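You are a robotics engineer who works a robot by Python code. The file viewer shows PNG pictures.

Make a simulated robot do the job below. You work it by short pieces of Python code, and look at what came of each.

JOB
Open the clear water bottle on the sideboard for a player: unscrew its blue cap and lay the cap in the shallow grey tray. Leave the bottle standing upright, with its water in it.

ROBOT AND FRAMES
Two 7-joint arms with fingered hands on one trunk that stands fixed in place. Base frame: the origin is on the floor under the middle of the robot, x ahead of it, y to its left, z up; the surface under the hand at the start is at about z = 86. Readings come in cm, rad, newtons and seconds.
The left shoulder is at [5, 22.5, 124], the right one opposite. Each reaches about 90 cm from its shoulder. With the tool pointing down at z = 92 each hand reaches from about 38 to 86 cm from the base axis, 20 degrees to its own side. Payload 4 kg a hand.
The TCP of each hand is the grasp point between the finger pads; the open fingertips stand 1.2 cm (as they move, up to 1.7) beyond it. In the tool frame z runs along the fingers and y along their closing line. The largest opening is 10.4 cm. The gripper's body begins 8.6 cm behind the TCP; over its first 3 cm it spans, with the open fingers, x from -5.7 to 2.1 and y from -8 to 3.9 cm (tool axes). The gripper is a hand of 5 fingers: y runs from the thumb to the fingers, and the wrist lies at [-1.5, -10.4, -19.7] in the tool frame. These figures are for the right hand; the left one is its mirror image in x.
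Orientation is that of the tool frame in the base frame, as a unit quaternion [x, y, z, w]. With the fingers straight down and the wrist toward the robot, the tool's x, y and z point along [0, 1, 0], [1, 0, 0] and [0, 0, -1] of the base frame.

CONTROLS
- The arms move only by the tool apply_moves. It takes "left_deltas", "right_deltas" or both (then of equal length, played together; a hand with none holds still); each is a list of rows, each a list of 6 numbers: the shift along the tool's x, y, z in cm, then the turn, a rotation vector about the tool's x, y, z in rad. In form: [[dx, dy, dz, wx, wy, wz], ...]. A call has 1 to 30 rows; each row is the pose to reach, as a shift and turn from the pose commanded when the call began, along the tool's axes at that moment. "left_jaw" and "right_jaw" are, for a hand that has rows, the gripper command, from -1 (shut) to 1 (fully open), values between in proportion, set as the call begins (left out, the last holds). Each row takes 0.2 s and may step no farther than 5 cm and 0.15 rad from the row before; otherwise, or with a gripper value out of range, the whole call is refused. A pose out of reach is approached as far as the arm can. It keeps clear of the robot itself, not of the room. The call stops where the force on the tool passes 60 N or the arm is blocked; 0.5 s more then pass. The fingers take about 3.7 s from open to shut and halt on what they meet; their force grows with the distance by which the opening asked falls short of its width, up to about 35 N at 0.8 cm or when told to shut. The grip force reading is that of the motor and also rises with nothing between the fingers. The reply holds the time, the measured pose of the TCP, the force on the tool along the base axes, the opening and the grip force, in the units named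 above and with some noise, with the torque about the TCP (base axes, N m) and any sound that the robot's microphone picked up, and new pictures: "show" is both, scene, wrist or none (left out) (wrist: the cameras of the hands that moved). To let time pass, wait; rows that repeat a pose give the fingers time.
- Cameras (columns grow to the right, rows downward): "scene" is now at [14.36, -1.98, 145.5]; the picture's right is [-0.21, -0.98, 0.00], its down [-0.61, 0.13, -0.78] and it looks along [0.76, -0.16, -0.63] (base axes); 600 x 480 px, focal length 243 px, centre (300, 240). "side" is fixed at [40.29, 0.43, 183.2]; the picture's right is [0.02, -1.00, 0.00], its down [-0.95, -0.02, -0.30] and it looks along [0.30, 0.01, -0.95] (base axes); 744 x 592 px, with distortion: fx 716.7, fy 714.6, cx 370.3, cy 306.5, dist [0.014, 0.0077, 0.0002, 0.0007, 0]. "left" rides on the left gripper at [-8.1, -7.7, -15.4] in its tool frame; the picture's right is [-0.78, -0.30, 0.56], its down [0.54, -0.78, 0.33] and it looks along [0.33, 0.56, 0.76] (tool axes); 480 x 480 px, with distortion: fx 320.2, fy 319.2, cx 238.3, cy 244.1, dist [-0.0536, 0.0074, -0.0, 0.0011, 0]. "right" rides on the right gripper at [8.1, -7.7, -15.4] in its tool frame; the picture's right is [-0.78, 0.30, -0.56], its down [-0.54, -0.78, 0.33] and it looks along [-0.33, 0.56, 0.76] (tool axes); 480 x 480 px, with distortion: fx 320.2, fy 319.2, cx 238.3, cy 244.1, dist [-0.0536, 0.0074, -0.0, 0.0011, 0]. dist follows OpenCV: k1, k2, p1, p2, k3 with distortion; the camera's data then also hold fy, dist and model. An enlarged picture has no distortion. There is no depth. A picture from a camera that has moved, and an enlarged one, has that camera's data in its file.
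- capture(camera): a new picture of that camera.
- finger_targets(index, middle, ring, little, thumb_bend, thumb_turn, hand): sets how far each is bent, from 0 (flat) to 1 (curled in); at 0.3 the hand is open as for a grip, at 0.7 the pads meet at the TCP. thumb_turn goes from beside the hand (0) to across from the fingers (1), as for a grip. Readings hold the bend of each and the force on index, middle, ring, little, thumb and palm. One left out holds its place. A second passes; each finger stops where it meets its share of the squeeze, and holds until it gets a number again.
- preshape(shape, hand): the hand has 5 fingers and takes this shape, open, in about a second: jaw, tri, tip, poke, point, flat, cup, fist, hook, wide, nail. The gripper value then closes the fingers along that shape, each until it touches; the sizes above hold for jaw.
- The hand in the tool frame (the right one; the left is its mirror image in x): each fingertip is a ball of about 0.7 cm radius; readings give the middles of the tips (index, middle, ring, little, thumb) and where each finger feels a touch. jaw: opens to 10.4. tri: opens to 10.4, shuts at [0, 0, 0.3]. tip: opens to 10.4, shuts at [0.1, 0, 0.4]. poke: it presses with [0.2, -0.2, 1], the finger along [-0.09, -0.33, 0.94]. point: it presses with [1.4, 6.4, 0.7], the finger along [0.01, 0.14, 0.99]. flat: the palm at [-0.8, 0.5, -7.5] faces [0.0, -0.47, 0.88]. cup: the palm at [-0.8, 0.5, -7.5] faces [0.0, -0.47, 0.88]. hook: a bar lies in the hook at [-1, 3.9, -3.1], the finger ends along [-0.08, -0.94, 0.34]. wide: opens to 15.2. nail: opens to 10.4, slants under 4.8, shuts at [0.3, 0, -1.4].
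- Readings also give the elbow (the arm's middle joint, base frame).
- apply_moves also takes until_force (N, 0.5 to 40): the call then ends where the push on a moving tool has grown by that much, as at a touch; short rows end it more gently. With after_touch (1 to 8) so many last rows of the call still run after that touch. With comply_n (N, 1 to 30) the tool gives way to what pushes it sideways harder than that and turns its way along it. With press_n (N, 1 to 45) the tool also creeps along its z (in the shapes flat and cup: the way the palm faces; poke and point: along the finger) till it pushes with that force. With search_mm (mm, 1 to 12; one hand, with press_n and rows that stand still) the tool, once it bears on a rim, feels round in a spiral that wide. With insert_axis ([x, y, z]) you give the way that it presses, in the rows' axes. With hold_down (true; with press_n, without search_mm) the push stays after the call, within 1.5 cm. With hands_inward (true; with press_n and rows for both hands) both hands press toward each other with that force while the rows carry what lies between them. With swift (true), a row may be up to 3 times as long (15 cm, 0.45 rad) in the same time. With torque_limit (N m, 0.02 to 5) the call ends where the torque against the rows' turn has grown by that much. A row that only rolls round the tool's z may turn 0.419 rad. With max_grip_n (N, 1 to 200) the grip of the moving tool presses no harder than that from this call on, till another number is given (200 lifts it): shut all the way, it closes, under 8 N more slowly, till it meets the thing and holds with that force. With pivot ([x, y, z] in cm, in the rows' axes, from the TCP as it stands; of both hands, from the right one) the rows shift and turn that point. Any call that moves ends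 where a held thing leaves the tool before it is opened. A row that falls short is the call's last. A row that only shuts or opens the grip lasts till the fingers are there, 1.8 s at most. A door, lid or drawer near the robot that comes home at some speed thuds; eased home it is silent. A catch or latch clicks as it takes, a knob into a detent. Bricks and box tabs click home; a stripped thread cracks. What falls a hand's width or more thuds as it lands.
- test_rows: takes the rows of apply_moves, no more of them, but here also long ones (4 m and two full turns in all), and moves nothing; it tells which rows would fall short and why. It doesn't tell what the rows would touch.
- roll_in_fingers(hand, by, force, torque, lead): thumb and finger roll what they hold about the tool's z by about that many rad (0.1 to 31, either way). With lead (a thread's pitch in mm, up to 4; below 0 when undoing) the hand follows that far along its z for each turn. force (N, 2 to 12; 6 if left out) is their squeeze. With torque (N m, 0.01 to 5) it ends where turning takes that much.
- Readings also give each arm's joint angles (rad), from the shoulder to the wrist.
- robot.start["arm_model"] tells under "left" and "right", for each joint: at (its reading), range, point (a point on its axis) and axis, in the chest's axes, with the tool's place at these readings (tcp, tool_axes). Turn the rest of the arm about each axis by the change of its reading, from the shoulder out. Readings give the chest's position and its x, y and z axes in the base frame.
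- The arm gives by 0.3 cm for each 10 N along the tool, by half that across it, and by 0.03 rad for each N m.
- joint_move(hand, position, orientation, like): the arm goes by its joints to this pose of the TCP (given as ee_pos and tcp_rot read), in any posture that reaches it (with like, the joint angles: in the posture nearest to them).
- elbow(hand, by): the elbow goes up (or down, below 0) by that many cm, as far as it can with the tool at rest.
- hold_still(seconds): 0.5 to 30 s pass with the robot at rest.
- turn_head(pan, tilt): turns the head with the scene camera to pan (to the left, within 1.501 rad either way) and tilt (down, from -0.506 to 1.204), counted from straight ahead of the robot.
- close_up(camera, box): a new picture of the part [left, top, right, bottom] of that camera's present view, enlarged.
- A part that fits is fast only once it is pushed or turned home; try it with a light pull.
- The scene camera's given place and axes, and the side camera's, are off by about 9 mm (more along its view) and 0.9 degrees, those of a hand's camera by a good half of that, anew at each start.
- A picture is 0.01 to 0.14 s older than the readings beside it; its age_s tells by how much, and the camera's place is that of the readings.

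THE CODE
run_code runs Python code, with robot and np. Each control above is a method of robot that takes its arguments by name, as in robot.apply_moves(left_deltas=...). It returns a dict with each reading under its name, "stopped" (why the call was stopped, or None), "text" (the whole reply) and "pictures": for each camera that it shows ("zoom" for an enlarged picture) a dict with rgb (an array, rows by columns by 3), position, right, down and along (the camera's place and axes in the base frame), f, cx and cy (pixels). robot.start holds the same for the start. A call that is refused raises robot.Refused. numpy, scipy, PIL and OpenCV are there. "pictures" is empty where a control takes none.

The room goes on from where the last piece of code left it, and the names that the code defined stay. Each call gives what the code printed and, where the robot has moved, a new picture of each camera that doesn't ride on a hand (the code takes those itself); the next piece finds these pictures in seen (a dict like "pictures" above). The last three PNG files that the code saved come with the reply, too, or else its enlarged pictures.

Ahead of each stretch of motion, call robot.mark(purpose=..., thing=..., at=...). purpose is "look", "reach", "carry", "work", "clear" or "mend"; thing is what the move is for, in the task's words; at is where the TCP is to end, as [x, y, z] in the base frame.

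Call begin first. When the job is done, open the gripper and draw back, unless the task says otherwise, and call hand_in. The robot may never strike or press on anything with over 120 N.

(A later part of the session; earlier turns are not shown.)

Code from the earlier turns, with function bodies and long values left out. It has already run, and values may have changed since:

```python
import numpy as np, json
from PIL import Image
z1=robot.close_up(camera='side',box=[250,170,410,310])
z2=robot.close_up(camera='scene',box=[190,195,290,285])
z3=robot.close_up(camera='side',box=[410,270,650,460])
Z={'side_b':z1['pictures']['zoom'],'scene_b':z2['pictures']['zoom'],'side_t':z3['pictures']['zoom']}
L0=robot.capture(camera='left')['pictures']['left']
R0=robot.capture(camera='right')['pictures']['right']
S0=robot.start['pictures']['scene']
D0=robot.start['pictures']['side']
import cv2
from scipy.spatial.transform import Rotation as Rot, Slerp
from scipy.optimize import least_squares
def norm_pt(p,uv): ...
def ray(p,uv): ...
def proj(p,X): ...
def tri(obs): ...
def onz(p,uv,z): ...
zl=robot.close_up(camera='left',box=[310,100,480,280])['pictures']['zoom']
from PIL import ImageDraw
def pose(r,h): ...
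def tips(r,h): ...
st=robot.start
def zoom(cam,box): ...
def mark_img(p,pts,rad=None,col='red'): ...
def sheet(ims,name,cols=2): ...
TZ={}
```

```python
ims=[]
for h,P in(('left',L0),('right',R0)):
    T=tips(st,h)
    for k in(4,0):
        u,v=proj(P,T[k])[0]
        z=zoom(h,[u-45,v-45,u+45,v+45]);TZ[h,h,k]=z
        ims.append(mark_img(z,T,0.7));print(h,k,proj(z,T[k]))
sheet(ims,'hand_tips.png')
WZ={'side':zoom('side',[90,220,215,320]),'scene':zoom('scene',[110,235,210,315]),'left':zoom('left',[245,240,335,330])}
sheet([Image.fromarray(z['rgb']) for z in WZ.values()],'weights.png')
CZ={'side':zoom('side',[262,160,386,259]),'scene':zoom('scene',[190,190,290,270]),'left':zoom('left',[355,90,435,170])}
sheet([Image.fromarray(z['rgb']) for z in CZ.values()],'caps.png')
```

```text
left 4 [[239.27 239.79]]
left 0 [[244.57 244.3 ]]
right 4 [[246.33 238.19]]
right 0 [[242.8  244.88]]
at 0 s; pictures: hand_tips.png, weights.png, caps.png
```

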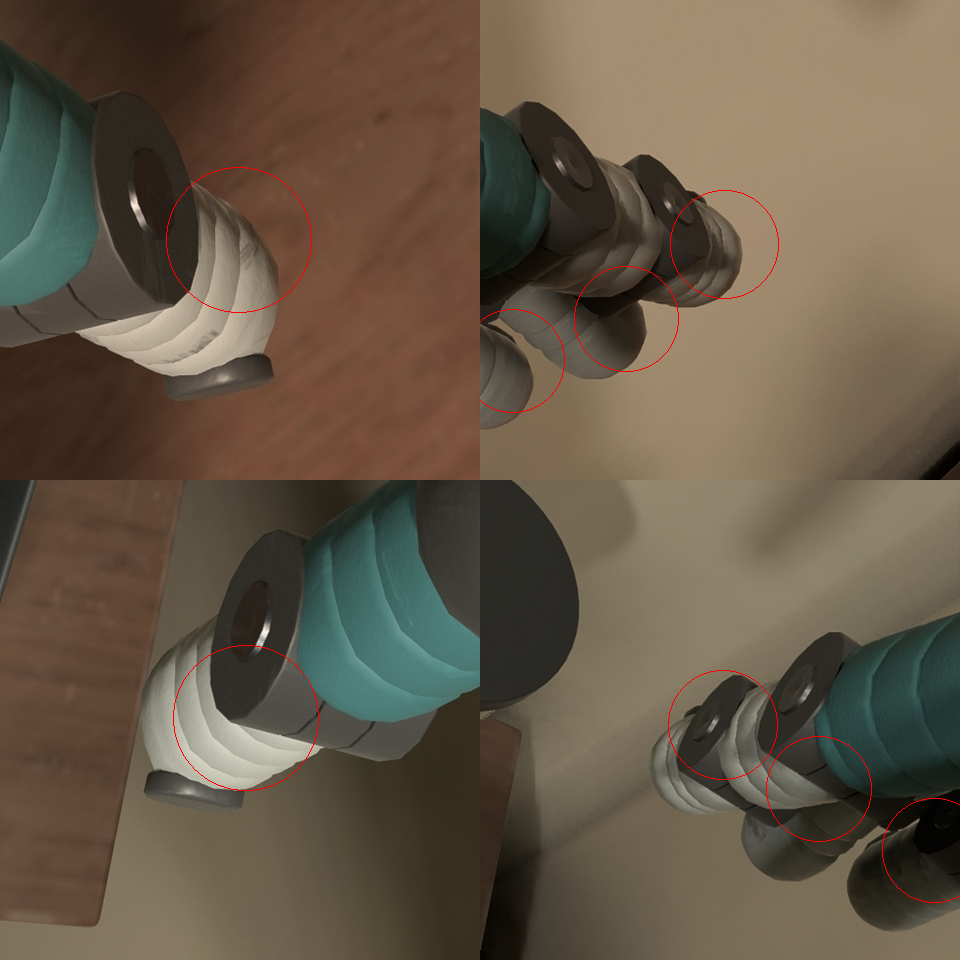

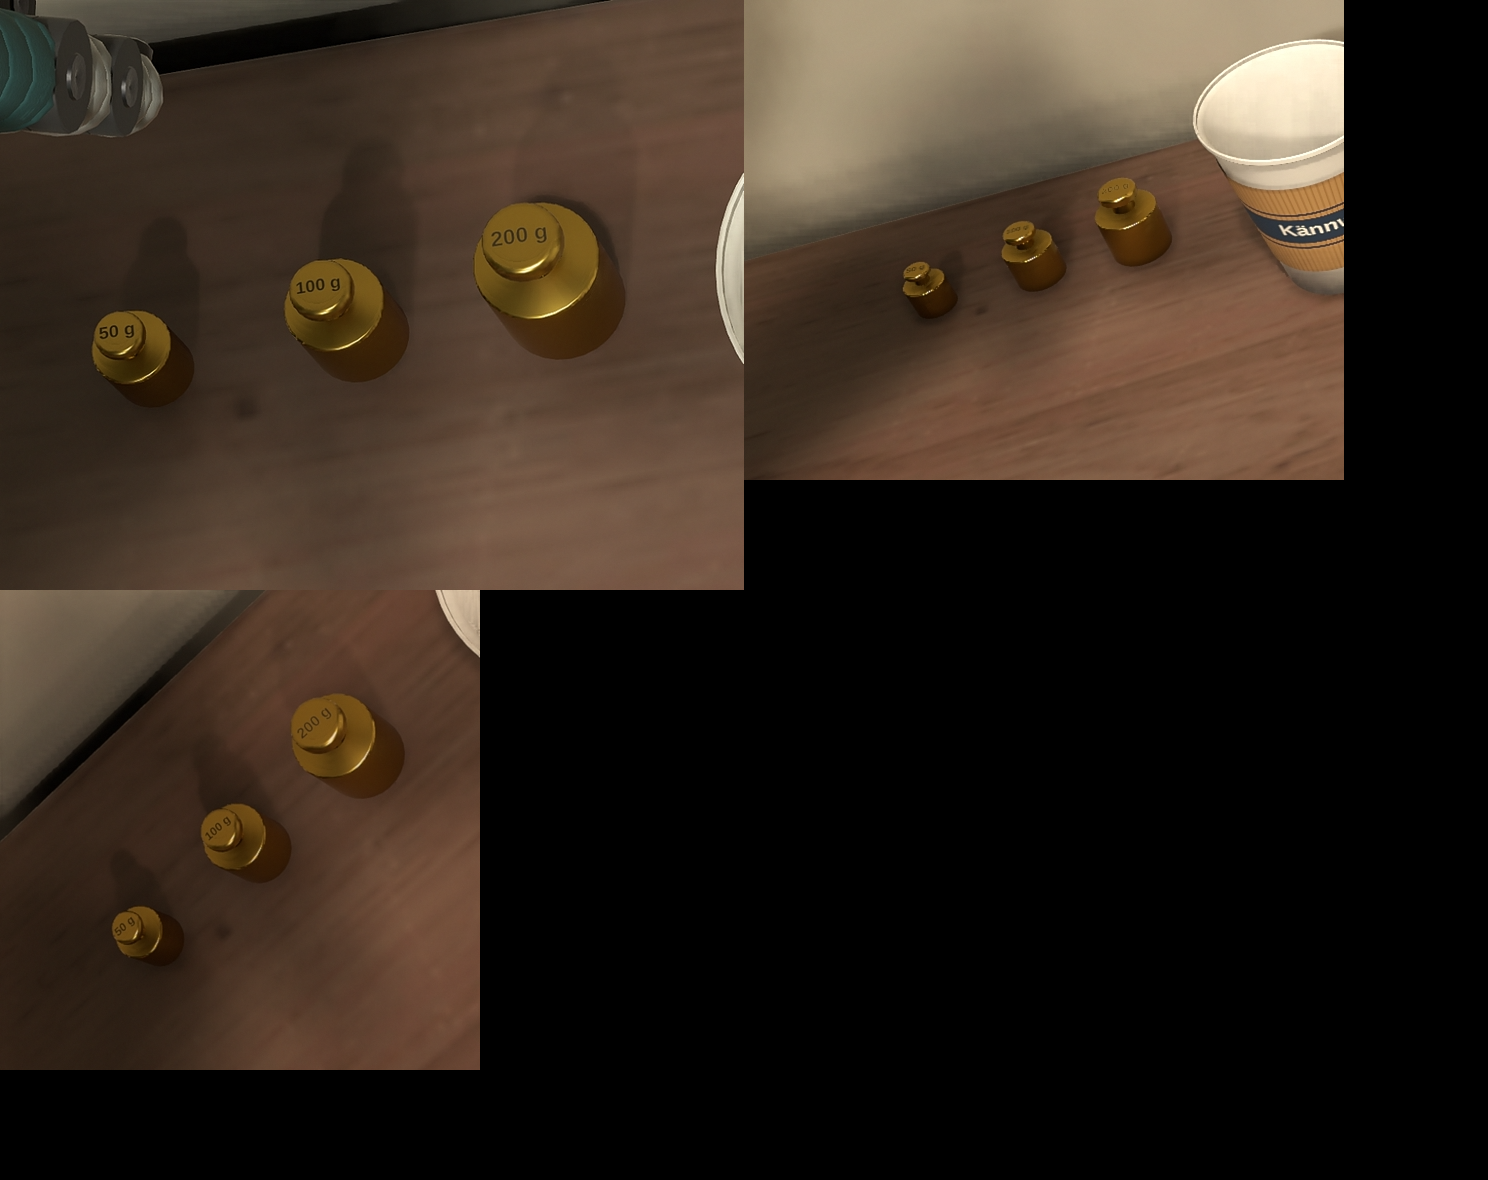

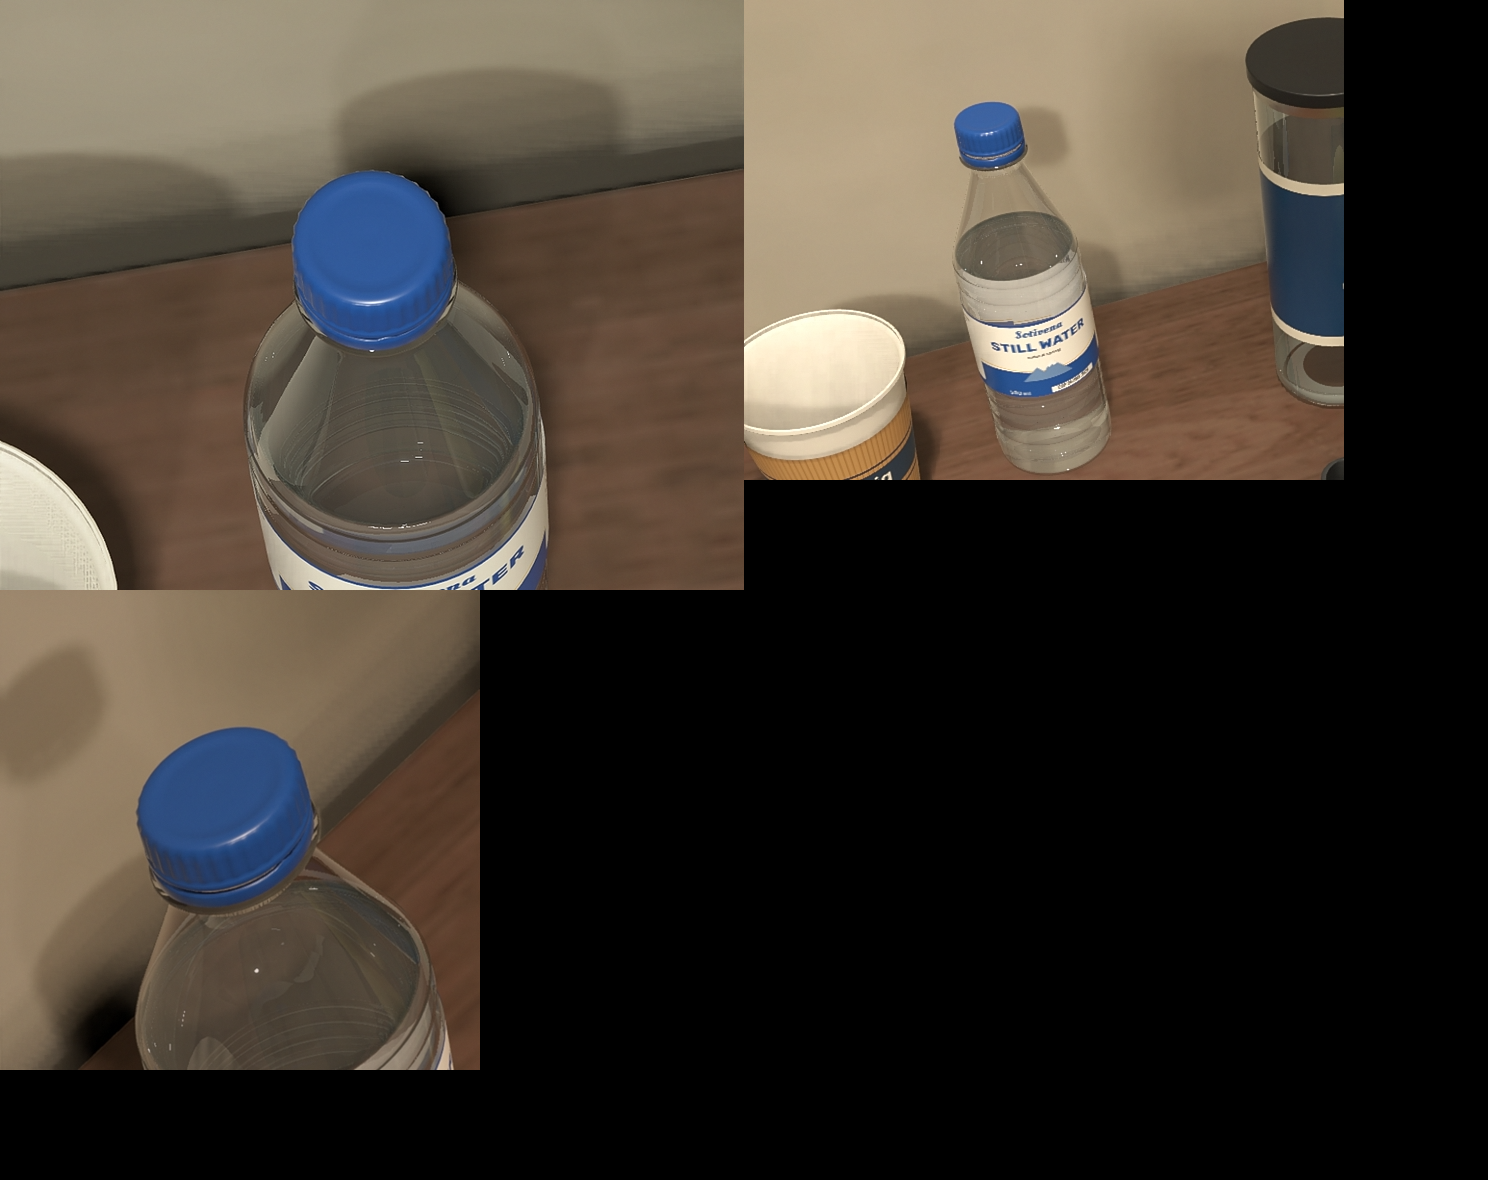

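```python
CAMS=['side','scene','left','right']
CAL={c:np.zeros(6) for c in CAMS}
def cor(p,c,par=None):
    par=CAL[c] if par is None else par
    M=np.stack([p['right'],p['down'],p['along']],1)
    q=dict(p);q['position']=np.array(p['position'])+M@par[:3]
    M2=M@Rot.from_rotvec(par[3:]).as_matrix()
    q['right'],q['down'],q['along']=M2.T
    return q
TL,TR=tips(st,'left'),tips(st,'right')
# known: (cam,pic,uv,X,sigma cm)
KN=[('side',TZ['side','left',4],(334,292),TL[4],.12),('side',TZ['side','left',0],(1108-744,298),TL[0],.12),
('side',TZ['side','right',4],(338,925-590),TR[4],.12),('side',TZ['side','right',0],(1093-744,923-590),TR[0],.12),
('scene',TZ['scene','left',4],(340,217),TL[4],.12),('scene',TZ['scene','left',0],(336,221),TL[0],.1),('scene',TZ['scene','left',0],(277,227),TL[1],.1),('scene',TZ['scene','left',0],(214,220),TL[2],.1),
('scene',TZ['scene','right',4],(338,690-480),TR[4],.12),('scene',TZ['scene','right',0],(333,695-480),TR[0],.1),('scene',TZ['scene','right',0],(375,695-480),TR[1],.1),
('left',TZ['left','left',4],(196,280),TL[4],.12),('left',TZ['left','left',0],(211,255),TL[0],.08),('left',TZ['left','left',0],(115,327),TL[1],.08),
('right',TZ['right','right',4],(222,715-480),TR[4],.12),('right',TZ['right','right',0],(222,763-480),TR[0],.08),('right',TZ['right','right',0],(314,828-480),TR[1],.08)]
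FE={
'cap':[('side',CZ['side'],(370,238),.04),('scene',CZ['scene'],(987-744,118),.06),('left',CZ['left'],(218,786-590),.04)],
'w200':[('side',WZ['side'],(520,235),.04),('scene',WZ['scene'],(1116-744,187),.06),('left',WZ['left'],(315,721-590),.04)],
'w100':[('side',WZ['side'],(319,285),.04),('scene',WZ['scene'],(1018-744,229),.06),('left',WZ['left'],(218,827-590),.04)],
'w50':[('side',WZ['side'],(117,331),.04),('scene',WZ['scene'],(915-744,268),.06),('left',WZ['left'],(125,925-590),.04)],
'knot':[('side',WZ['side'],(246,408),.06),('scene',WZ['scene'],(981-744,310),.1),('left',WZ['left'],(224,932-590),.06)],
'cup':[('side',D0,(246.5,263.5),.2),('scene',Z['scene_b'],(92,305),.25),('left',L0,(358.3,230.5),.25)],
'tb':[('side',D0,(467.5,185),.15),('scene',S0,(287,199.5),.25),('right',R0,(119.5,170),.25)],
'tg':[('side',D0,(561.5,154),.15),('scene',S0,(318.5,189),.25),('right',R0,(201.5,197),.25)],
'b1':[('side',Z['side_t'],(190,277),.08),('scene',S0,(306.5,277),.2),('right',R0,(48.5,313.5),.15)],
'b2':[('side',Z['side_t'],(370,338),.08),('scene',S0,(333.7,279),.2),('right',R0,(86.7,351),.15)],
'b3':[('side',Z['side_t'],(509,243),.08),('scene',S0,(348,265.3),.2),('right',R0,(136.3,342.3),.15)],
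'corner':[('side',D0,(681,445),.2),('scene',S0,(407,296.5),.3),('right',R0,(172.5,445),.2)],
}
PR={'side':[.6,.6,.9,.01,.01,.01],'scene':[.6,.6,.9,.01,.01,.01],'left':[.3,.3,.5,.006,.006,.006],'right':[.3,.3,.5,.006,.006,.006]}
def lat(p,uv,X):
    n=norm_pt(p,uv);d=X-p['position'];z=d@p['along']
    return np.array([d@p['right']-n[0]*z,d@p['down']-n[1]*z])
def BA():
    names=list(FE)
    x0=np.concatenate([CAL[c] for c in CAMS]+[tri([(cor(p,c),uv) for c,p,uv,s in FE[n]])[0] for n in names])
    def res(x):
        cal={c:x[6*i:6*i+6] for i,c in enumerate(CAMS)};r=[]
        for c in CAMS:r+=list(cal[c]/PR[c])
        for c,p,uv,X,s in KN:r+=list(lat(cor(p,c,cal[c]),uv,X)/s)
        P={n:x[24+3*i:27+3*i] for i,n in enumerate(names)}
        for n in names:
            for c,p,uv,s in FE[n]:r+=list(lat(cor(p,c,cal[c]),uv,P[n])/s)
        r.append((P['knot'][2]-P['corner'][2])/.2)
        return np.array(r)
    s=least_squares(res,x0,loss='soft_l1',f_scale=2)
    cov=np.linalg.inv(s.jac.T@s.jac);sd=np.sqrt(np.diag(cov))
    for i,c in enumerate(CAMS):CAL[c]=s.x[6*i:6*i+6];print(c,CAL[c][:3],np.degrees(CAL[c][3:]))
    P={n:s.x[24+3*i:27+3*i] for i,n in enumerate(names)}
    for i,n in enumerate(names):print(n,P[n],sd[24+3*i:27+3*i])
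    print('rms',np.sqrt(np.mean(s.fun**2)),np.abs(s.fun).max())
    return P
PT=BA()
```

```text
side [ 0.39  0.14 -0.09] [ 0.3  -0.06 -0.55]
scene [-0.42  0.69  0.41] [-0.13 -0.77  0.14]
left [ 0.43 -0.17  0.39] [-0.12 -0.1   0.11]
right [ 0.25 -0.46 -0.89] [-0.01  0.03 -0.24]
cap [ 77.23   6.54 107.62] [0.17 0.07 0.19]
w200 [75.73 27.71 90.57] [0.25 0.17 0.34]
w100 [74.7  32.65 89.54] [0.25 0.2  0.36]
w50 [73.61 37.52 88.88] [0.25 0.23 0.37]
knot [72.74 35.23 86.  ] [0.26 0.23 0.42]
cup [72.97 16.92 96.89] [0.37 0.18 0.55]
tb [ 79.77 -10.24 107.44] [0.35 0.14 0.44]
tg [ 84.22 -21.45 107.46] [0.41 0.2  0.48]
b1 [ 63.09 -12.83  89.87] [0.22 0.12 0.48]
b2 [ 60.67 -20.5   89.86] [0.21 0.16 0.5 ]
b3 [ 65.01 -26.64  90.07] [0.24 0.2  0.52]
corner [ 53.18 -41.28  85.93] [0.22 0.28 0.44]
rms 0.4597126556823812 1.7851763875854847
at 0 s; pictures: none, as the robot has not moved
```

```python
def circ(c,r,z,n=48):
    a=np.linspace(0,2*np.pi,n);return np.stack([c[0]+r*np.cos(a),c[1]+r*np.sin(a),np.full(n,z)],1)
def over(p,c,curves,col='red'):
    q=cor(p,c);im=Image.fromarray(p['rgb']);d=ImageDraw.Draw(im)
    for C in curves:d.line([tuple(x) for x in proj(q,C)],fill=col)
    return im
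B0=PT['cap'][:2].copy()
cs=[circ(B0,1.55,107.5),circ(B0,1.55,106.1),circ(B0,3.25,86.6),circ(B0,3.25,99.5),circ(B0,3.25,96.3),circ(B0,3.25,91.5),circ(PT['cup'],4.5,96.9),circ(PT['cup'],3,86)]
sheet([over(Z['side_b'],'side',cs),over(CZ['scene'],'scene',cs),over(zl,'left',cs),over(CZ['left'],'left',cs)],'o.png')
D=cor(D0,'side')
print('back edge',onz(cor(CZ['side'],'side'),(0,291),86),onz(cor(CZ['side'],'side'),(743,169),86),onz(cor(WZ['side'],'side'),(170,73),86),onz(D,(596,168),86))
print('front edge',onz(D,(0,575),86),onz(D,(681,445),86))
T=cor(Z['side_t'],'side')
print('tray rim',[onz(T,uv,88.8) for uv in[(58,143),(590,88),(668,445),(108,510)]])
print('tray floor',[onz(T,uv,86.4) for uv in[(80,185),(555,132),(628,435),(120,490)]])
```

```text
back edge [86.04 17.59 86.  ] [90.06 -0.93 86.  ] [81.52 38.33 86.  ] [ 94.54 -32.58  86.  ]
front edge [34.01 46.48 86.  ] [ 53.19 -41.27  86.  ]
tray rim [array([69.27, -7.17, 88.8 ]), array([ 72.65, -30.99,  88.8 ]), array([ 56.67, -33.28,  88.8 ]), array([53.12, -9.41, 88.8 ])]
tray floor [array([68.05, -8.36, 86.4 ]), array([ 71.29, -30.04,  86.4 ]), array([ 57.47, -32.41,  86.4 ]), array([ 54.33, -10.17,  86.4 ])]
at 0 s; pictures: o.png
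```

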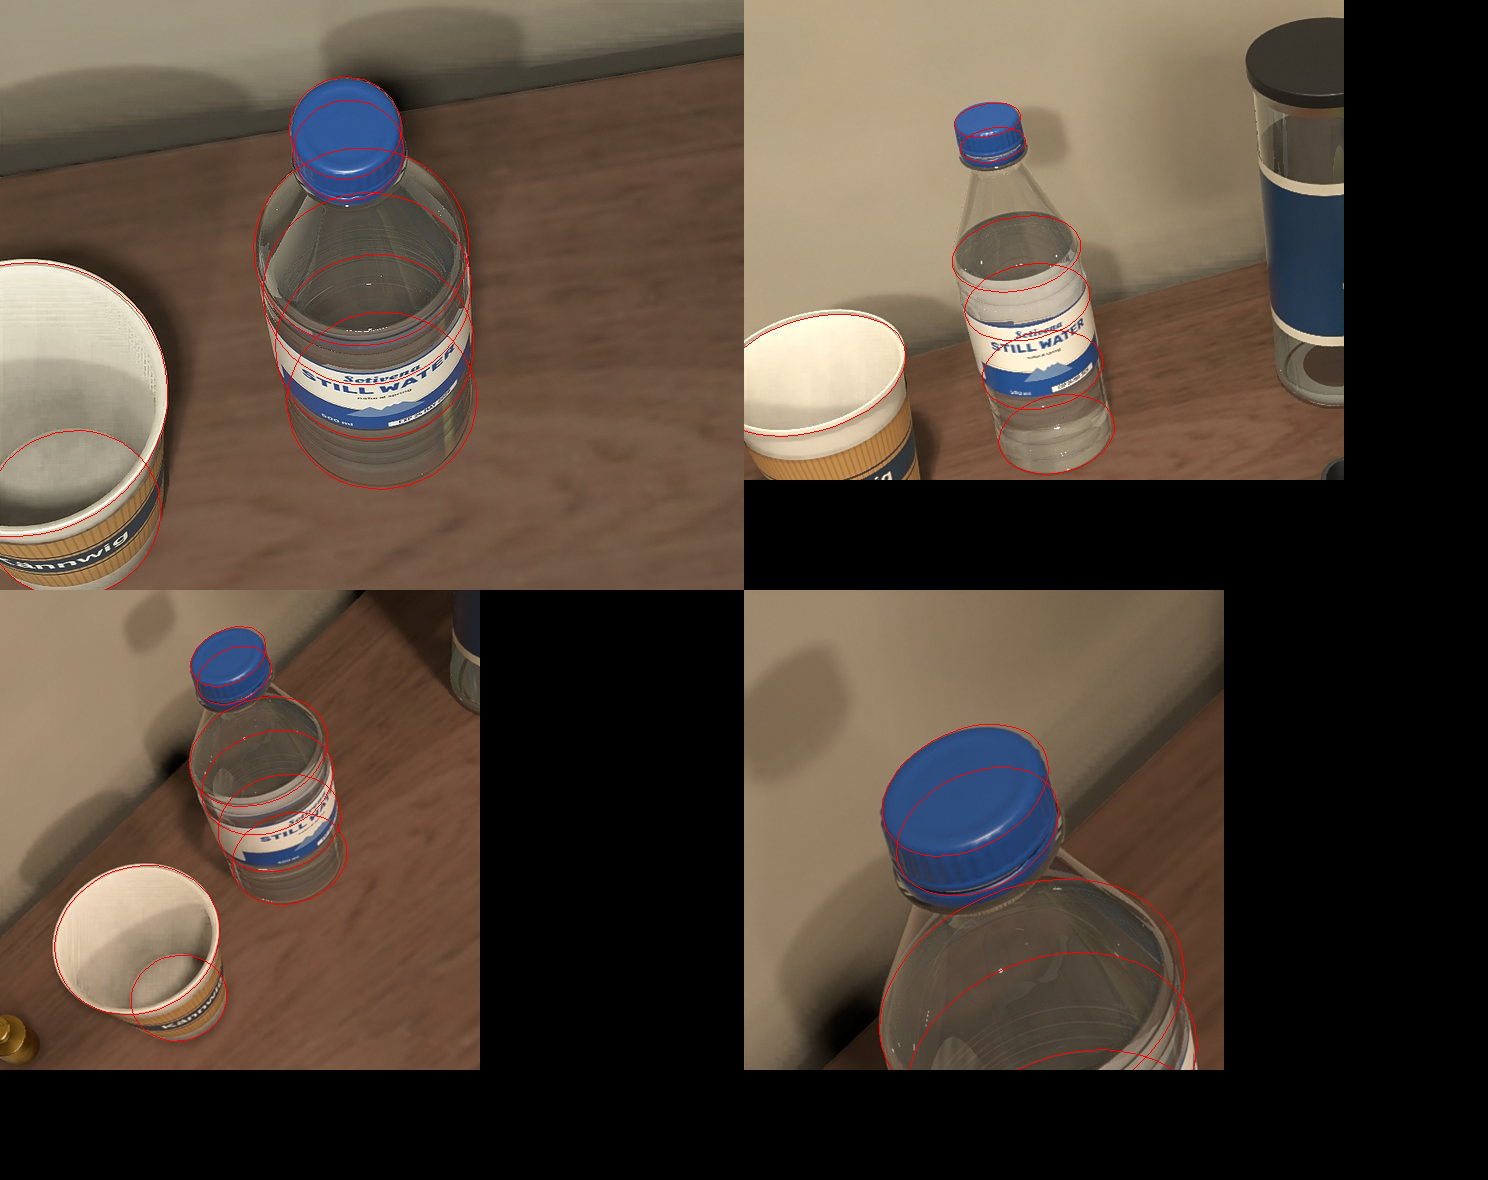

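```python
AM=st['arm_model'];CH=np.array([0,0,124.])
def fk(h,q):
    m=AM[h];R=Rot.identity();t=np.zeros(3);pts=[];axs=[]
    for i in range(7):
        p=np.array(m['point'][i]);a=np.array(m['axis'][i]);a=a/np.linalg.norm(a)
        pts.append(R.apply(p)+t+CH);axs.append(R.apply(a))
        Ri=Rot.from_rotvec(a*(q[i]-m['at'][i]));t=t+R.apply(p-Ri.apply(p));R=R*Ri
    return R.apply(m['tcp'])+t+CH,R*Rot.from_matrix(np.array(m['tool_axes']).T),np.array(pts),np.array(axs)
def ik(h,p,R,q0,w=.3):
    rg=np.array(AM[h]['range']);q0=np.clip(q0,rg[:,0]+1e-3,rg[:,1]-1e-3)
    def f(q):
        P,Q,_,_=fk(h,q);return np.concatenate([P-p,20*(Q*R.inv()).as_rotvec(),w*(q-q0)])
    s=least_squares(f,q0,bounds=(rg[:,0],rg[:,1]));return s.x,np.linalg.norm(s.fun[:6])
RD=Rot.from_matrix(np.array([[0,1,0],[1,0,0],[0,0,-1.]]).T)
def Rdown(yaw): return Rot.from_euler('z',yaw,degrees=True)*RD
def Rside(a,pitch):
    a,p=np.radians([a,pitch]);z=np.array([np.cos(a)*np.cos(p),np.sin(a)*np.cos(p),-np.sin(p)]);y=np.array([np.sin(a),-np.cos(a),0])
    return Rot.from_matrix(np.stack([np.cross(y,z),y,z],1))
def rows_from(p0,R0,path): return [list(map(float,np.concatenate([R0.inv().apply(p-p0),(R0.inv()*R).as_rotvec()]))) for p,R in path]
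def seg(a,b,ra,rb,n=5): return [(*(np.array(a)+(np.array(b)-np.array(a))*t),ra+(rb-ra)*t) for t in np.linspace(0,1,n)]
def hand_jaw(w,h):
    y=w/2+.7;S=[]
    for x,dz in((.6,0),(-1.1,0),(-2.8,-.3),(-4.5,-2)):
        S+=seg((x,y,.7+dz),(x,y*.6+2.9,-3.6+dz/2),.8,1.05)+seg((x,y*.6+2.9,-3.6+dz/2),(x,3,-7.5),1.05,1.3)
    S+=seg((0,-y,.6),(0,-y*.85-.6,-2.2),.85,1.2)+seg((0,-y*.85-.6,-2.2),(0,-4.8,-7),1.2,2)+seg((0,-4.8,-7),(0,-4,-10),2,2.2)
    for x in(.3,-1.7,-3.8):S+=seg((x,2,-8.5),(x,-4,-12.5),1.9,2.4)
    S+=seg((-1.5,-5.5,-13.3),(-1.5,-10.4,-19.7),3.8,5)+seg((2,-7.7,-15.4),(8.1,-8.2,-16.2),1.2,2.8)
    S=np.array(S)
    if h=='left':S[:,0]*=-1
    return S
def d_cyl(P,c,r0,r1,z0,z1):
    t=np.clip((P[:,2]-z0)/(z1-z0),0,1);dr=np.linalg.norm(P[:,:2]-np.array(c)[:2],axis=1)-(r0+(r1-r0)*t)
    dz=np.maximum(P[:,2]-z1,z0-P[:,2]);return np.where((dr<0)&(dz<0),np.maximum(dr,dz),np.hypot(np.maximum(dr,0),np.maximum(dz,0)))
def d_seg(P,a,b):
    t=np.clip((P-a)@(b-a)/((b-a)@(b-a)),0,1);return np.linalg.norm(P-a-t[:,None]*(b-a),axis=1)
RIM=np.array([[69.27,-7.17,88.8],[72.65,-30.99,88.8],[56.67,-33.28,88.8],[53.12,-9.41,88.8]])
def clear(P,r):
    d={'cup':d_cyl(P,PT['cup'],3.1,4.65,86,97),'bottle':np.minimum.reduce([d_cyl(P,B0,3.2,3.2,86,99.8),d_cyl(P,B0,3.2,1.4,99.8,105.2),d_cyl(P,B0,1.6,1.55,105.2,107.6)]),
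    'tube':d_cyl(P,PT['tb'],3.8,4,86,107.5),'balls':np.min([np.linalg.norm(P-PT[b],axis=1)-3.35 for b in('b1','b2','b3')],0),
    'table':P[:,2]-86,'wall':(np.array([88.4,6.5])-P[:,:2])@np.array([.977,.213]),'tray':np.min([d_seg(P,RIM[i],RIM[i-1]) for i in range(4)],0)}
    return {k:round(float((v-r).min()),1) for k,v in d.items()}
def clear_hand(S,p,R): return clear(p+R.apply(S[:,:3]),S[:,3])
for a in(50,58,65):
  for pit in(8,15):
    R=Rside(a,pit);p=np.array([*B0,95.5])+R.apply([0,0,.5])
    q,e=ik('right',p,R,np.array(st['right_joint angles']),.05)
    print(a,pit,clear_hand(hand_jaw(9,'right'),p,R),q,round(e,2),fk('right',q)[2][[3,5]].round(0).tolist())
    print('   ',robot.test_rows(right_deltas=rows_from(*pose(st,'right'),[(p,R)]))['text'])
for yaw in(-45,-35,0,35,45):
    R=Rdown(yaw);p=np.array([*B0,107.6])
    q,e=ik('left',p,R,np.array(st['left_joint angles']),.05)
    print(yaw,q,round(e,2),robot.test_rows(left_deltas=rows_from(*pose(st,'left'),[(p,R)]))['text'])
```

```text
50 8 {'cup': 1.0, 'bottle': 0.8, 'tube': 4.5, 'balls': 6.1, 'table': 4.4, 'wall': 5.9, 'tray': 5.6} [ 0.6  -0.4   0.06  0.93 -2.86  0.1  -2.3 ] 0.64 [[25.0, -9.0, 98.0], [57.0, -2.0, 96.0]]
    right hand would fall short: row 1 (row 1: joint 5 at its end (1 is at the shoulder); short by 14.2 cm and 0.471 rad; another posture of the arm reaches the last pose)
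right fingertips at the last pose, as now bent (base frame): [[82.3, 3.5, 96.1], [82.3, 3.4, 94.4], [81.8, 2.9, 92.8], [80.3, 1.4, 91.5], [73.2, 10.9, 95.5]]
50 15 {'cup': 1.0, 'bottle': 0.8, 'tube': 4.2, 'balls': 7.3, 'table': 4.6, 'wall': 5.9, 'tray': 6.2} [ 1.6  -0.15 -2.57  1.01 -2.86  0.78  0.64] 2.47 [[39.0, -16.0, 123.0], [57.0, 1.0, 101.0]]
    right hand would fall short: row 1 (row 1: joint 5 at its end (1 is at the shoulder); short by 11.6 cm and 0.384 rad; another posture of the arm reaches the last pose)
right fingertips at the last pose, as now bent (base frame): [[82.3, 3.6, 96.0], [82.2, 3.2, 94.3], [81.6, 2.6, 92.8], [80.0, 1.0, 91.8], [73.2, 10.9, 95.4]]
58 8 {'cup': 1.4, 'bottle': 0.8, 'tube': 4.3, 'balls': 3.6, 'table': 4.4, 'wall': 5.5, 'tray': 4.0} [ 0.62 -0.27 -0.12  0.94 -2.63  0.17 -2.32] 0.0 [[26.0, -13.0, 98.0], [58.0, -4.0, 97.0]]
    right hand would fall short: row 1 (row 1: joint 5 at its end (1 is at the shoulder); short by 9.4 cm and 0.314 rad; another posture of the arm reaches the last pose)
right fingertips at the last pose, as now bent (base frame): [[82.7, 4.3, 96.1], [82.7, 4.1, 94.4], [82.3, 3.5, 92.8], [81.0, 1.9, 91.5], [72.6, 10.3, 95.5]]
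58 15 {'cup': 1.5, 'bottle': 0.8, 'tube': 4.1, 'balls': 5.2, 'table': 4.6, 'wall': 5.5, 'tray': 5.6} [ 0.63 -0.38  0.06  0.99 -2.86  0.34 -2.37] 0.0 [[26.0, -10.0, 99.0], [58.0, -4.0, 99.0]]
    right hand would fall short: row 1 (row 1: joint 5 at its end (1 is at the shoulder); short by 9.4 cm and 0.279 rad; another posture of the arm reaches the last pose)
right fingertips at the last pose, as now bent (base frame): [[82.7, 4.3, 96.0], [82.6, 4.0, 94.3], [82.1, 3.3, 92.8], [80.8, 1.5, 91.8], [72.6, 10.3, 95.4]]
65 8 {'cup': 1.9, 'bottle': 0.8, 'tube': 3.6, 'balls': 1.6, 'table': 4.4, 'wall': 5.2, 'tray': 3.1} [ 1.01  0.16 -1.35  0.89 -1.02 -0.28 -2.67] 0.0 [[35.0, -26.0, 106.0], [60.0, -6.0, 97.0]]
    every row is in reach
right fingertips at the last pose, as now bent (base frame): [[82.9, 4.9, 96.1], [82.9, 4.8, 94.4], [82.7, 4.2, 92.8], [81.6, 2.4, 91.5], [72.2, 9.7, 95.5]]
65 15 {'cup': 2.0, 'bottle': 0.8, 'tube': 3.4, 'balls': 3.4, 'table': 4.6, 'wall': 5.2, 'tray': 5.0} [ 0.72 -0.08 -0.45  0.95 -2.68  0.28 -1.97] 0.0 [[29.0, -19.0, 99.0], [60.0, -6.0, 99.0]]
    every row is in reach
right fingertips at the last pose, as now bent (base frame): [[82.9, 5.0, 96.0], [82.9, 4.6, 94.3], [82.5, 3.9, 92.8], [81.4, 1.9, 91.8], [72.2, 9.7, 95.4]]
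-45 [ 1.45  0.1  -0.88  0.57  1.2  -1.22 -0.46] 0.0 every row is in reach
left fingertips at the last pose, as now bent (base frame): [[81.0, 2.1, 107.2], [82.2, 3.2, 107.1], [83.5, 4.4, 107.5], [84.4, 5.6, 109.4], [73.1, 10.8, 107.3]]
-35 [ 1.42  0.15 -0.95  0.7   1.12 -1.19 -0.18] 0.0 every row is in reach
left fingertips at the last pose, as now bent (base frame): [[81.7, 2.8, 107.2], [82.8, 4.1, 107.1], [83.8, 5.5, 107.5], [84.4, 6.9, 109.4], [72.5, 10.0, 107.3]]
0 [ 1.44  0.14 -1.12  0.86  0.8  -1.28  0.65] 0.0 every row is in reach
left fingertips at the last pose, as now bent (base frame): [[83.1, 6.0, 107.2], [83.2, 7.7, 107.1], [83.3, 9.4, 107.5], [83.0, 10.9, 109.4], [71.4, 6.6, 107.3]]
35 [ 1.52 -0.05 -1.22  0.59  0.64 -1.49  1.2 ] 0.0 every row is in reach
left fingertips at the last pose, as now bent (base frame): [[82.4, 9.5, 107.2], [81.5, 10.9, 107.1], [80.6, 12.4, 107.5], [79.5, 13.4, 109.4], [72.5, 3.2, 107.3]]
45 [ 1.57 -0.17 -1.25  0.36  0.65 -1.49  1.29] 0.0 every row is in reach
left fingertips at the last pose, as now bent (base frame): [[81.8, 10.3, 107.2], [80.7, 11.6, 107.1], [79.6, 12.8, 107.5], [78.3, 13.7, 109.4], [73.1, 2.5, 107.3]]
at 0 s; pictures: scene, side
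```

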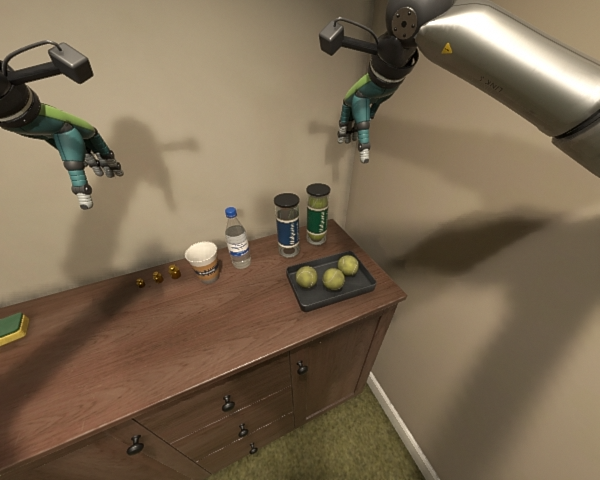

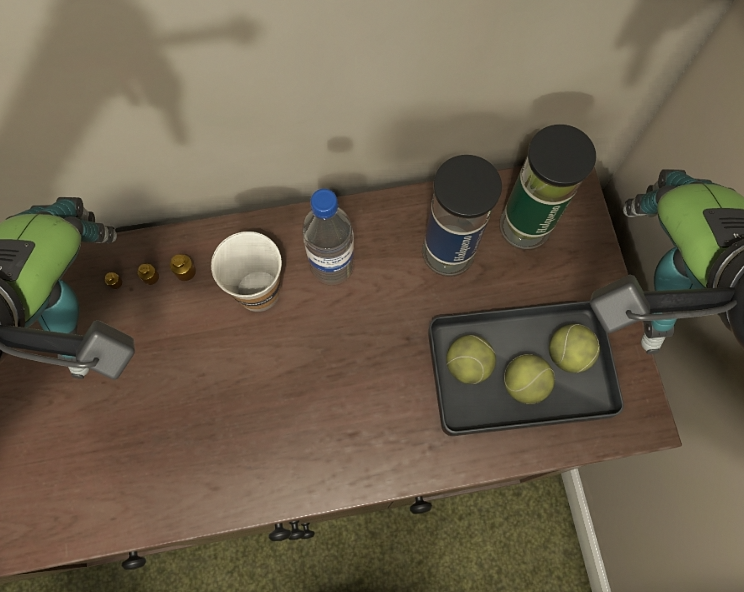

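```python
def ik_el(h,p,R,q0,ez):
    def f(q):
        P,Q,pts,_=fk(h,q);return np.concatenate([P-p,20*(Q*R.inv()).as_rotvec(),[pts[3][2]-ez],.01*(q-q0)])
    s=least_squares(f,q0);return s.x,np.linalg.norm(s.fun[:7])
for a,pit in((55,15),(60,15),(60,20),(65,15),(65,20),(70,20)):
    R=Rside(a,pit);p=np.array([*B0,96])+R.apply([0,0,.5]);print(a,pit,clear_hand(hand_jaw(9,'right'),p,R))
    q=np.array([0.72,-0.08,-0.45,0.95,-2.68,0.28,-1.97])
    for ez in(101,104,108,114,120):
        q,e=ik_el('right',p,R,q,ez);print('   ',ez,q,round(e,2),fk('right',q)[2][3])
```

```text
55 15 {'cup': 1.2, 'bottle': 0.8, 'tube': 4.1, 'balls': 6.3, 'table': 5.1, 'wall': 5.6, 'tray': 6.2}
    101 [ 0.82  0.06 -0.89  1.02 -3.56  0.44 -0.64] 0.0 [ 31.45 -22.92 101.  ]
    104 [ 0.94  0.13 -1.17  1.02 -3.57  0.5  -0.34] 0.0 [ 33.67 -25.16 104.  ]
    108 [ 1.09  0.17 -1.47  1.02 -3.54  0.56 -0.05] 0.0 [ 35.96 -26.33 108.  ]
    114 [ 1.3   0.14 -1.9   1.02 -3.46  0.64  0.32] 0.0 [ 38.46 -25.58 114.  ]
    120 [ 1.5   0.02 -2.36  1.02 -3.32  0.7   0.7 ] 0.0 [ 39.82 -21.73 120.  ]
60 15 {'cup': 1.5, 'bottle': 0.8, 'tube': 3.9, 'balls': 5.0, 'table': 5.1, 'wall': 5.4, 'tray': 5.8}
    101 [ 0.82  0.07 -0.85  1.   -3.38  0.33 -0.85] 0.0 [ 31.44 -23.31 101.  ]
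    104 [ 0.94  0.14 -1.13  1.   -3.51  0.37 -0.43] 0.0 [ 33.61 -25.72 104.  ]
    108 [ 1.09  0.19 -1.45  1.   -3.57  0.44 -0.05] 0.0 [ 35.86 -27.01 108.  ]
    114 [ 1.3   0.16 -1.89  1.   -3.56  0.53  0.39] 0.0 [ 38.38 -26.35 114.  ]
    120 [ 1.5   0.04 -2.37  1.   -3.47  0.62  0.81] 0.0 [ 39.83 -22.48 120.  ]
60 20 {'cup': 1.6, 'bottle': 0.8, 'tube': 3.9, 'balls': 6.3, 'table': 5.2, 'wall': 5.4, 'tray': 6.6}
    101 [ 0.82  0.05 -0.8   1.02 -3.2   0.42 -1.12] 0.0 [ 31.46 -22.77 101.  ]
    104 [ 0.93  0.14 -1.08  1.02 -3.28  0.43 -0.74] 0.0 [ 33.64 -25.48 104.  ]
    108 [ 1.08  0.19 -1.39  1.02 -3.34  0.46 -0.37] 0.0 [ 35.86 -27.04 108.  ]
    114 [ 1.29  0.18 -1.82  1.02 -3.37  0.51  0.1 ] 0.0 [ 38.32 -26.81 114.  ]
    120 [ 1.49  0.08 -2.26  1.02 -3.35  0.56  0.55] 0.0 [ 39.81 -23.67 120.  ]
65 15 {'cup': 1.9, 'bottle': 0.8, 'tube': 3.4, 'balls': 3.8, 'table': 5.1, 'wall': 5.2, 'tray': 5.4}
    101 [ 0.81  0.06 -0.78  0.96 -3.01  0.24 -1.28] 0.0 [ 31.45 -23.26 101.  ]
    104 [ 0.93  0.15 -1.09  0.96 -3.36  0.24 -0.62] 0.0 [ 33.59 -25.94 104.  ]
    108 [ 1.08  0.2  -1.43  0.96 -3.61  0.3  -0.04] 0.0 [ 35.81 -27.4  108.  ]
    114 [ 1.3   0.18 -1.89  0.96 -3.72  0.42  0.51] 0.0 [ 38.32 -26.83 114.  ]
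    120 [ 1.5   0.05 -2.39  0.96 -3.66  0.55  0.98] 0.0 [ 39.83 -22.88 120.  ]
65 20 {'cup': 1.9, 'bottle': 0.8, 'tube': 3.3, 'balls': 5.3, 'table': 5.2, 'wall': 5.2, 'tray': 6.3}
    101 [ 0.81  0.04 -0.73  0.99 -2.91  0.35 -1.47] 0.0 [ 31.46 -22.72 101.  ]
    104 [ 0.93  0.14 -1.04  0.99 -3.08  0.33 -0.98] 0.0 [ 33.61 -25.72 104.  ]
    108 [ 1.08  0.2  -1.37  0.99 -3.27  0.33 -0.47] 0.0 [ 35.8  -27.45 108.  ]
    114 [ 1.29  0.19 -1.81  0.99 -3.46  0.38  0.16] 0.0 [ 38.25 -27.32 114.  ]
    120 [ 1.49  0.09 -2.28  0.99 -3.53  0.47  0.7 ] 0.0 [ 39.79 -24.15 120.  ]
70 20 {'cup': 2.3, 'bottle': 0.8, 'tube': 2.9, 'balls': 4.4, 'table': 5.2, 'wall': 5.0, 'tray': 6.0}
    101 [ 0.81  0.02 -0.64  0.94 -2.52  0.34 -1.96] 0.0 [ 31.45 -22.07 101.  ]
    104 [ 0.93  0.14 -0.98  0.94 -2.68  0.25 -1.44] 0.0 [ 33.63 -25.58 104.  ]
    108 [ 1.08  0.2  -1.34  0.94 -3.1   0.2  -0.68] 0.0 [ 35.78 -27.54 108.  ]
    114 [ 1.29  0.2  -1.81  0.94 -3.63  0.26  0.3 ] 0.0 [ 38.22 -27.52 114.  ]
    120 [ 1.49  0.09 -2.31  0.94 -3.78  0.39  0.94] 0.0 [ 39.78 -24.26 120.  ]
at 0 s; pictures: none, as the robot has not moved
```

```python
RG=Rside(60,14);PG=np.array([*B0,95.6])+RG.apply([0,0,.5])
def appr(s): # s cm before the grasp
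    return PG+RG.apply([0.01*s*s,-0.022*s*s,-s]),Rside(60-.03*s*s,14)
Ppre,Rpre=appr(10)
q=np.array([1.4,.1,-2.1,1.,-.38,-.57,-2.55])
for s in(0,1,2,3,4,6,8,10):
    p,R=appr(s);q,e=ik_el('right',p,R,q,118)
    print(s,p,clear_hand(hand_jaw(9.2 if s<7 else 10.4,'right'),p,R),q,round(e,2))
qpre=q.copy();q0=np.array(st['right_joint angles'])
for t in np.linspace(0,1,9):
    p,R,pts,_=fk('right',q0+(qpre-q0)*t);print(p,pts[3],pts[5],clear_hand(hand_jaw(10.4,'right'),p,R))
t=robot.test_rows(right_deltas=rows_from(*pose(st,'right'),[appr(s) for s in(10,6,3,0)]));print(t)
```

```text
0 [77.47  6.96 95.48] {'cup': 1.5, 'bottle': 0.9, 'tube': 4.0, 'balls': 4.5, 'table': 4.6, 'wall': 5.3, 'tray': 5.3} [ 1.43  0.08 -2.25  0.98 -0.4  -0.61 -2.4 ] 0.0
1 [76.97  6.14 95.73] {'cup': 2.3, 'bottle': 1.1, 'tube': 3.4, 'balls': 4.2, 'table': 4.9, 'wall': 6.0, 'tray': 5.0} [ 1.43  0.12 -2.21  1.03 -0.41 -0.62 -2.44] 0.0
2 [76.43  5.34 96.  ] {'cup': 3.1, 'bottle': 1.3, 'tube': 2.8, 'balls': 4.1, 'table': 5.1, 'wall': 6.7, 'tray': 4.8} [ 1.43  0.16 -2.17  1.08 -0.41 -0.63 -2.48] 0.0
3 [75.85  4.56 96.29] {'cup': 3.9, 'bottle': 1.4, 'tube': 2.2, 'balls': 4.0, 'table': 5.4, 'wall': 7.4, 'tray': 4.7} [ 1.43  0.2  -2.14  1.14 -0.41 -0.65 -2.52] 0.0
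4 [75.24  3.81 96.6 ] {'cup': 4.7, 'bottle': 1.6, 'tube': 1.6, 'balls': 4.0, 'table': 5.8, 'wall': 8.2, 'tray': 4.8} [ 1.43  0.24 -2.11  1.19 -0.41 -0.66 -2.56] 0.0
6 [73.92  2.39 97.28] {'cup': 6.3, 'bottle': 2.4, 'tube': 1.0, 'balls': 3.4, 'table': 6.4, 'wall': 9.8, 'tray': 5.1} [ 1.42  0.31 -2.06  1.29 -0.4  -0.69 -2.64] 0.0
8 [72.45  1.08 98.04] {'cup': 7.8, 'bottle': 3.9, 'tube': 0.8, 'balls': 3.2, 'table': 7.2, 'wall': 11.1, 'tray': 5.5} [ 1.42  0.38 -2.02  1.39 -0.38 -0.73 -2.72] 0.0
10 [70.83 -0.13 98.87] {'cup': 9.6, 'bottle': 5.2, 'tube': 1.6, 'balls': 3.3, 'table': 8.0, 'wall': 13.0, 'tray': 6.1} [ 1.41  0.44 -1.99  1.49 -0.35 -0.78 -2.78] 0.0
[ 61.6  -21.92 128.07] [ 30.11 -44.83 133.98] [ 51.17 -23.42 147.8 ] {'cup': 44.8, 'bottle': 33.5, 'tube': 22.7, 'balls': 33.4, 'table': 40.6, 'wall': 24.8, 'tray': 37.8}
[ 62.62 -13.86 123.3 ] [ 31.56 -43.78 132.41] [ 53.66 -21.31 142.4 ] {'cup': 34.8, 'bottle': 23.5, 'tube': 15.9, 'balls': 28.8, 'table': 35.5, 'wall': 22.0, 'tray': 32.7}
[ 62.57  -6.54 119.8 ] [ 32.86 -42.71 130.69] [ 55.45 -19.33 136.72] {'cup': 27.3, 'bottle': 16.5, 'tube': 12.4, 'balls': 25.7, 'table': 31.7, 'wall': 19.9, 'tray': 28.9}
[ 62.49  -0.57 117.49] [ 33.99 -41.61 128.82] [ 56.51 -17.49 130.86] {'cup': 22.2, 'bottle': 11.6, 'tube': 11.6, 'balls': 25.0, 'table': 29.2, 'wall': 18.5, 'tray': 27.1}
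[ 63.18   3.6  115.74] [ 34.95 -40.49 126.83] [ 56.86 -15.8  124.92] {'cup': 18.4, 'bottle': 8.5, 'tube': 11.2, 'balls': 24.2, 'table': 27.1, 'wall': 17.1, 'tray': 25.9}
[ 64.94   5.73 113.63] [ 35.73 -39.36 124.73] [ 56.49 -14.28 119.  ] {'cup': 15.5, 'bottle': 5.0, 'tube': 9.3, 'balls': 19.8, 'table': 24.3, 'wall': 15.7, 'tray': 23.7}
[ 67.41   5.75 110.31] [ 36.3  -38.22 122.54] [ 55.44 -12.93 113.18] {'cup': 12.6, 'bottle': 1.7, 'tube': 6.4, 'balls': 14.9, 'table': 20.3, 'wall': 14.0, 'tray': 18.6}
[ 69.73   3.72 105.33] [ 36.67 -37.06 120.29] [ 53.74 -11.77 107.55] {'cup': 11.3, 'bottle': 1.8, 'tube': 3.6, 'balls': 9.5, 'table': 14.8, 'wall': 12.5, 'tray': 12.8}
[70.83 -0.13 98.87] [ 36.84 -35.89 118.  ] [ 51.45 -10.8  102.19] {'cup': 9.6, 'bottle': 5.2, 'tube': 1.6, 'balls': 3.3, 'table': 8.0, 'wall': 13.0, 'tray': 6.1}
{'stopped': None, 'text': 'right hand would fall short: row 1, 2, 3, 4 (row 1: joint 5 at its end (1 is at the shoulder); short by 6.6 cm and 0.244 rad; another posture of the arm reaches the last pose)\nright fingertips at the last pose, as now bent (base frame): [[82.8, 4.5, 96.1], [82.7, 4.2, 94.4], [82.3, 3.5, 92.9], [81.0, 1.7, 91.9], [72.5, 10.1, 95.5]]', 'right hand would fall short': 'row 1, 2, 3, 4 (row 1: joint 5 at its end (1 is at the shoulder); short by 6.6 cm and 0.244 rad; another posture of the arm reaches the last pose)', 'right fingertips at the last pose, as now bent (base frame)': [[82.8, 4.5, 96.1], [82.7, 4.2, 94.4], [82.3, 3.5, 92.9], [81.0, 1.7, 91.9], [72.5, 10.1, 95.5]], 'pictures': {}}
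at 0 s; pictures: scene, side
```

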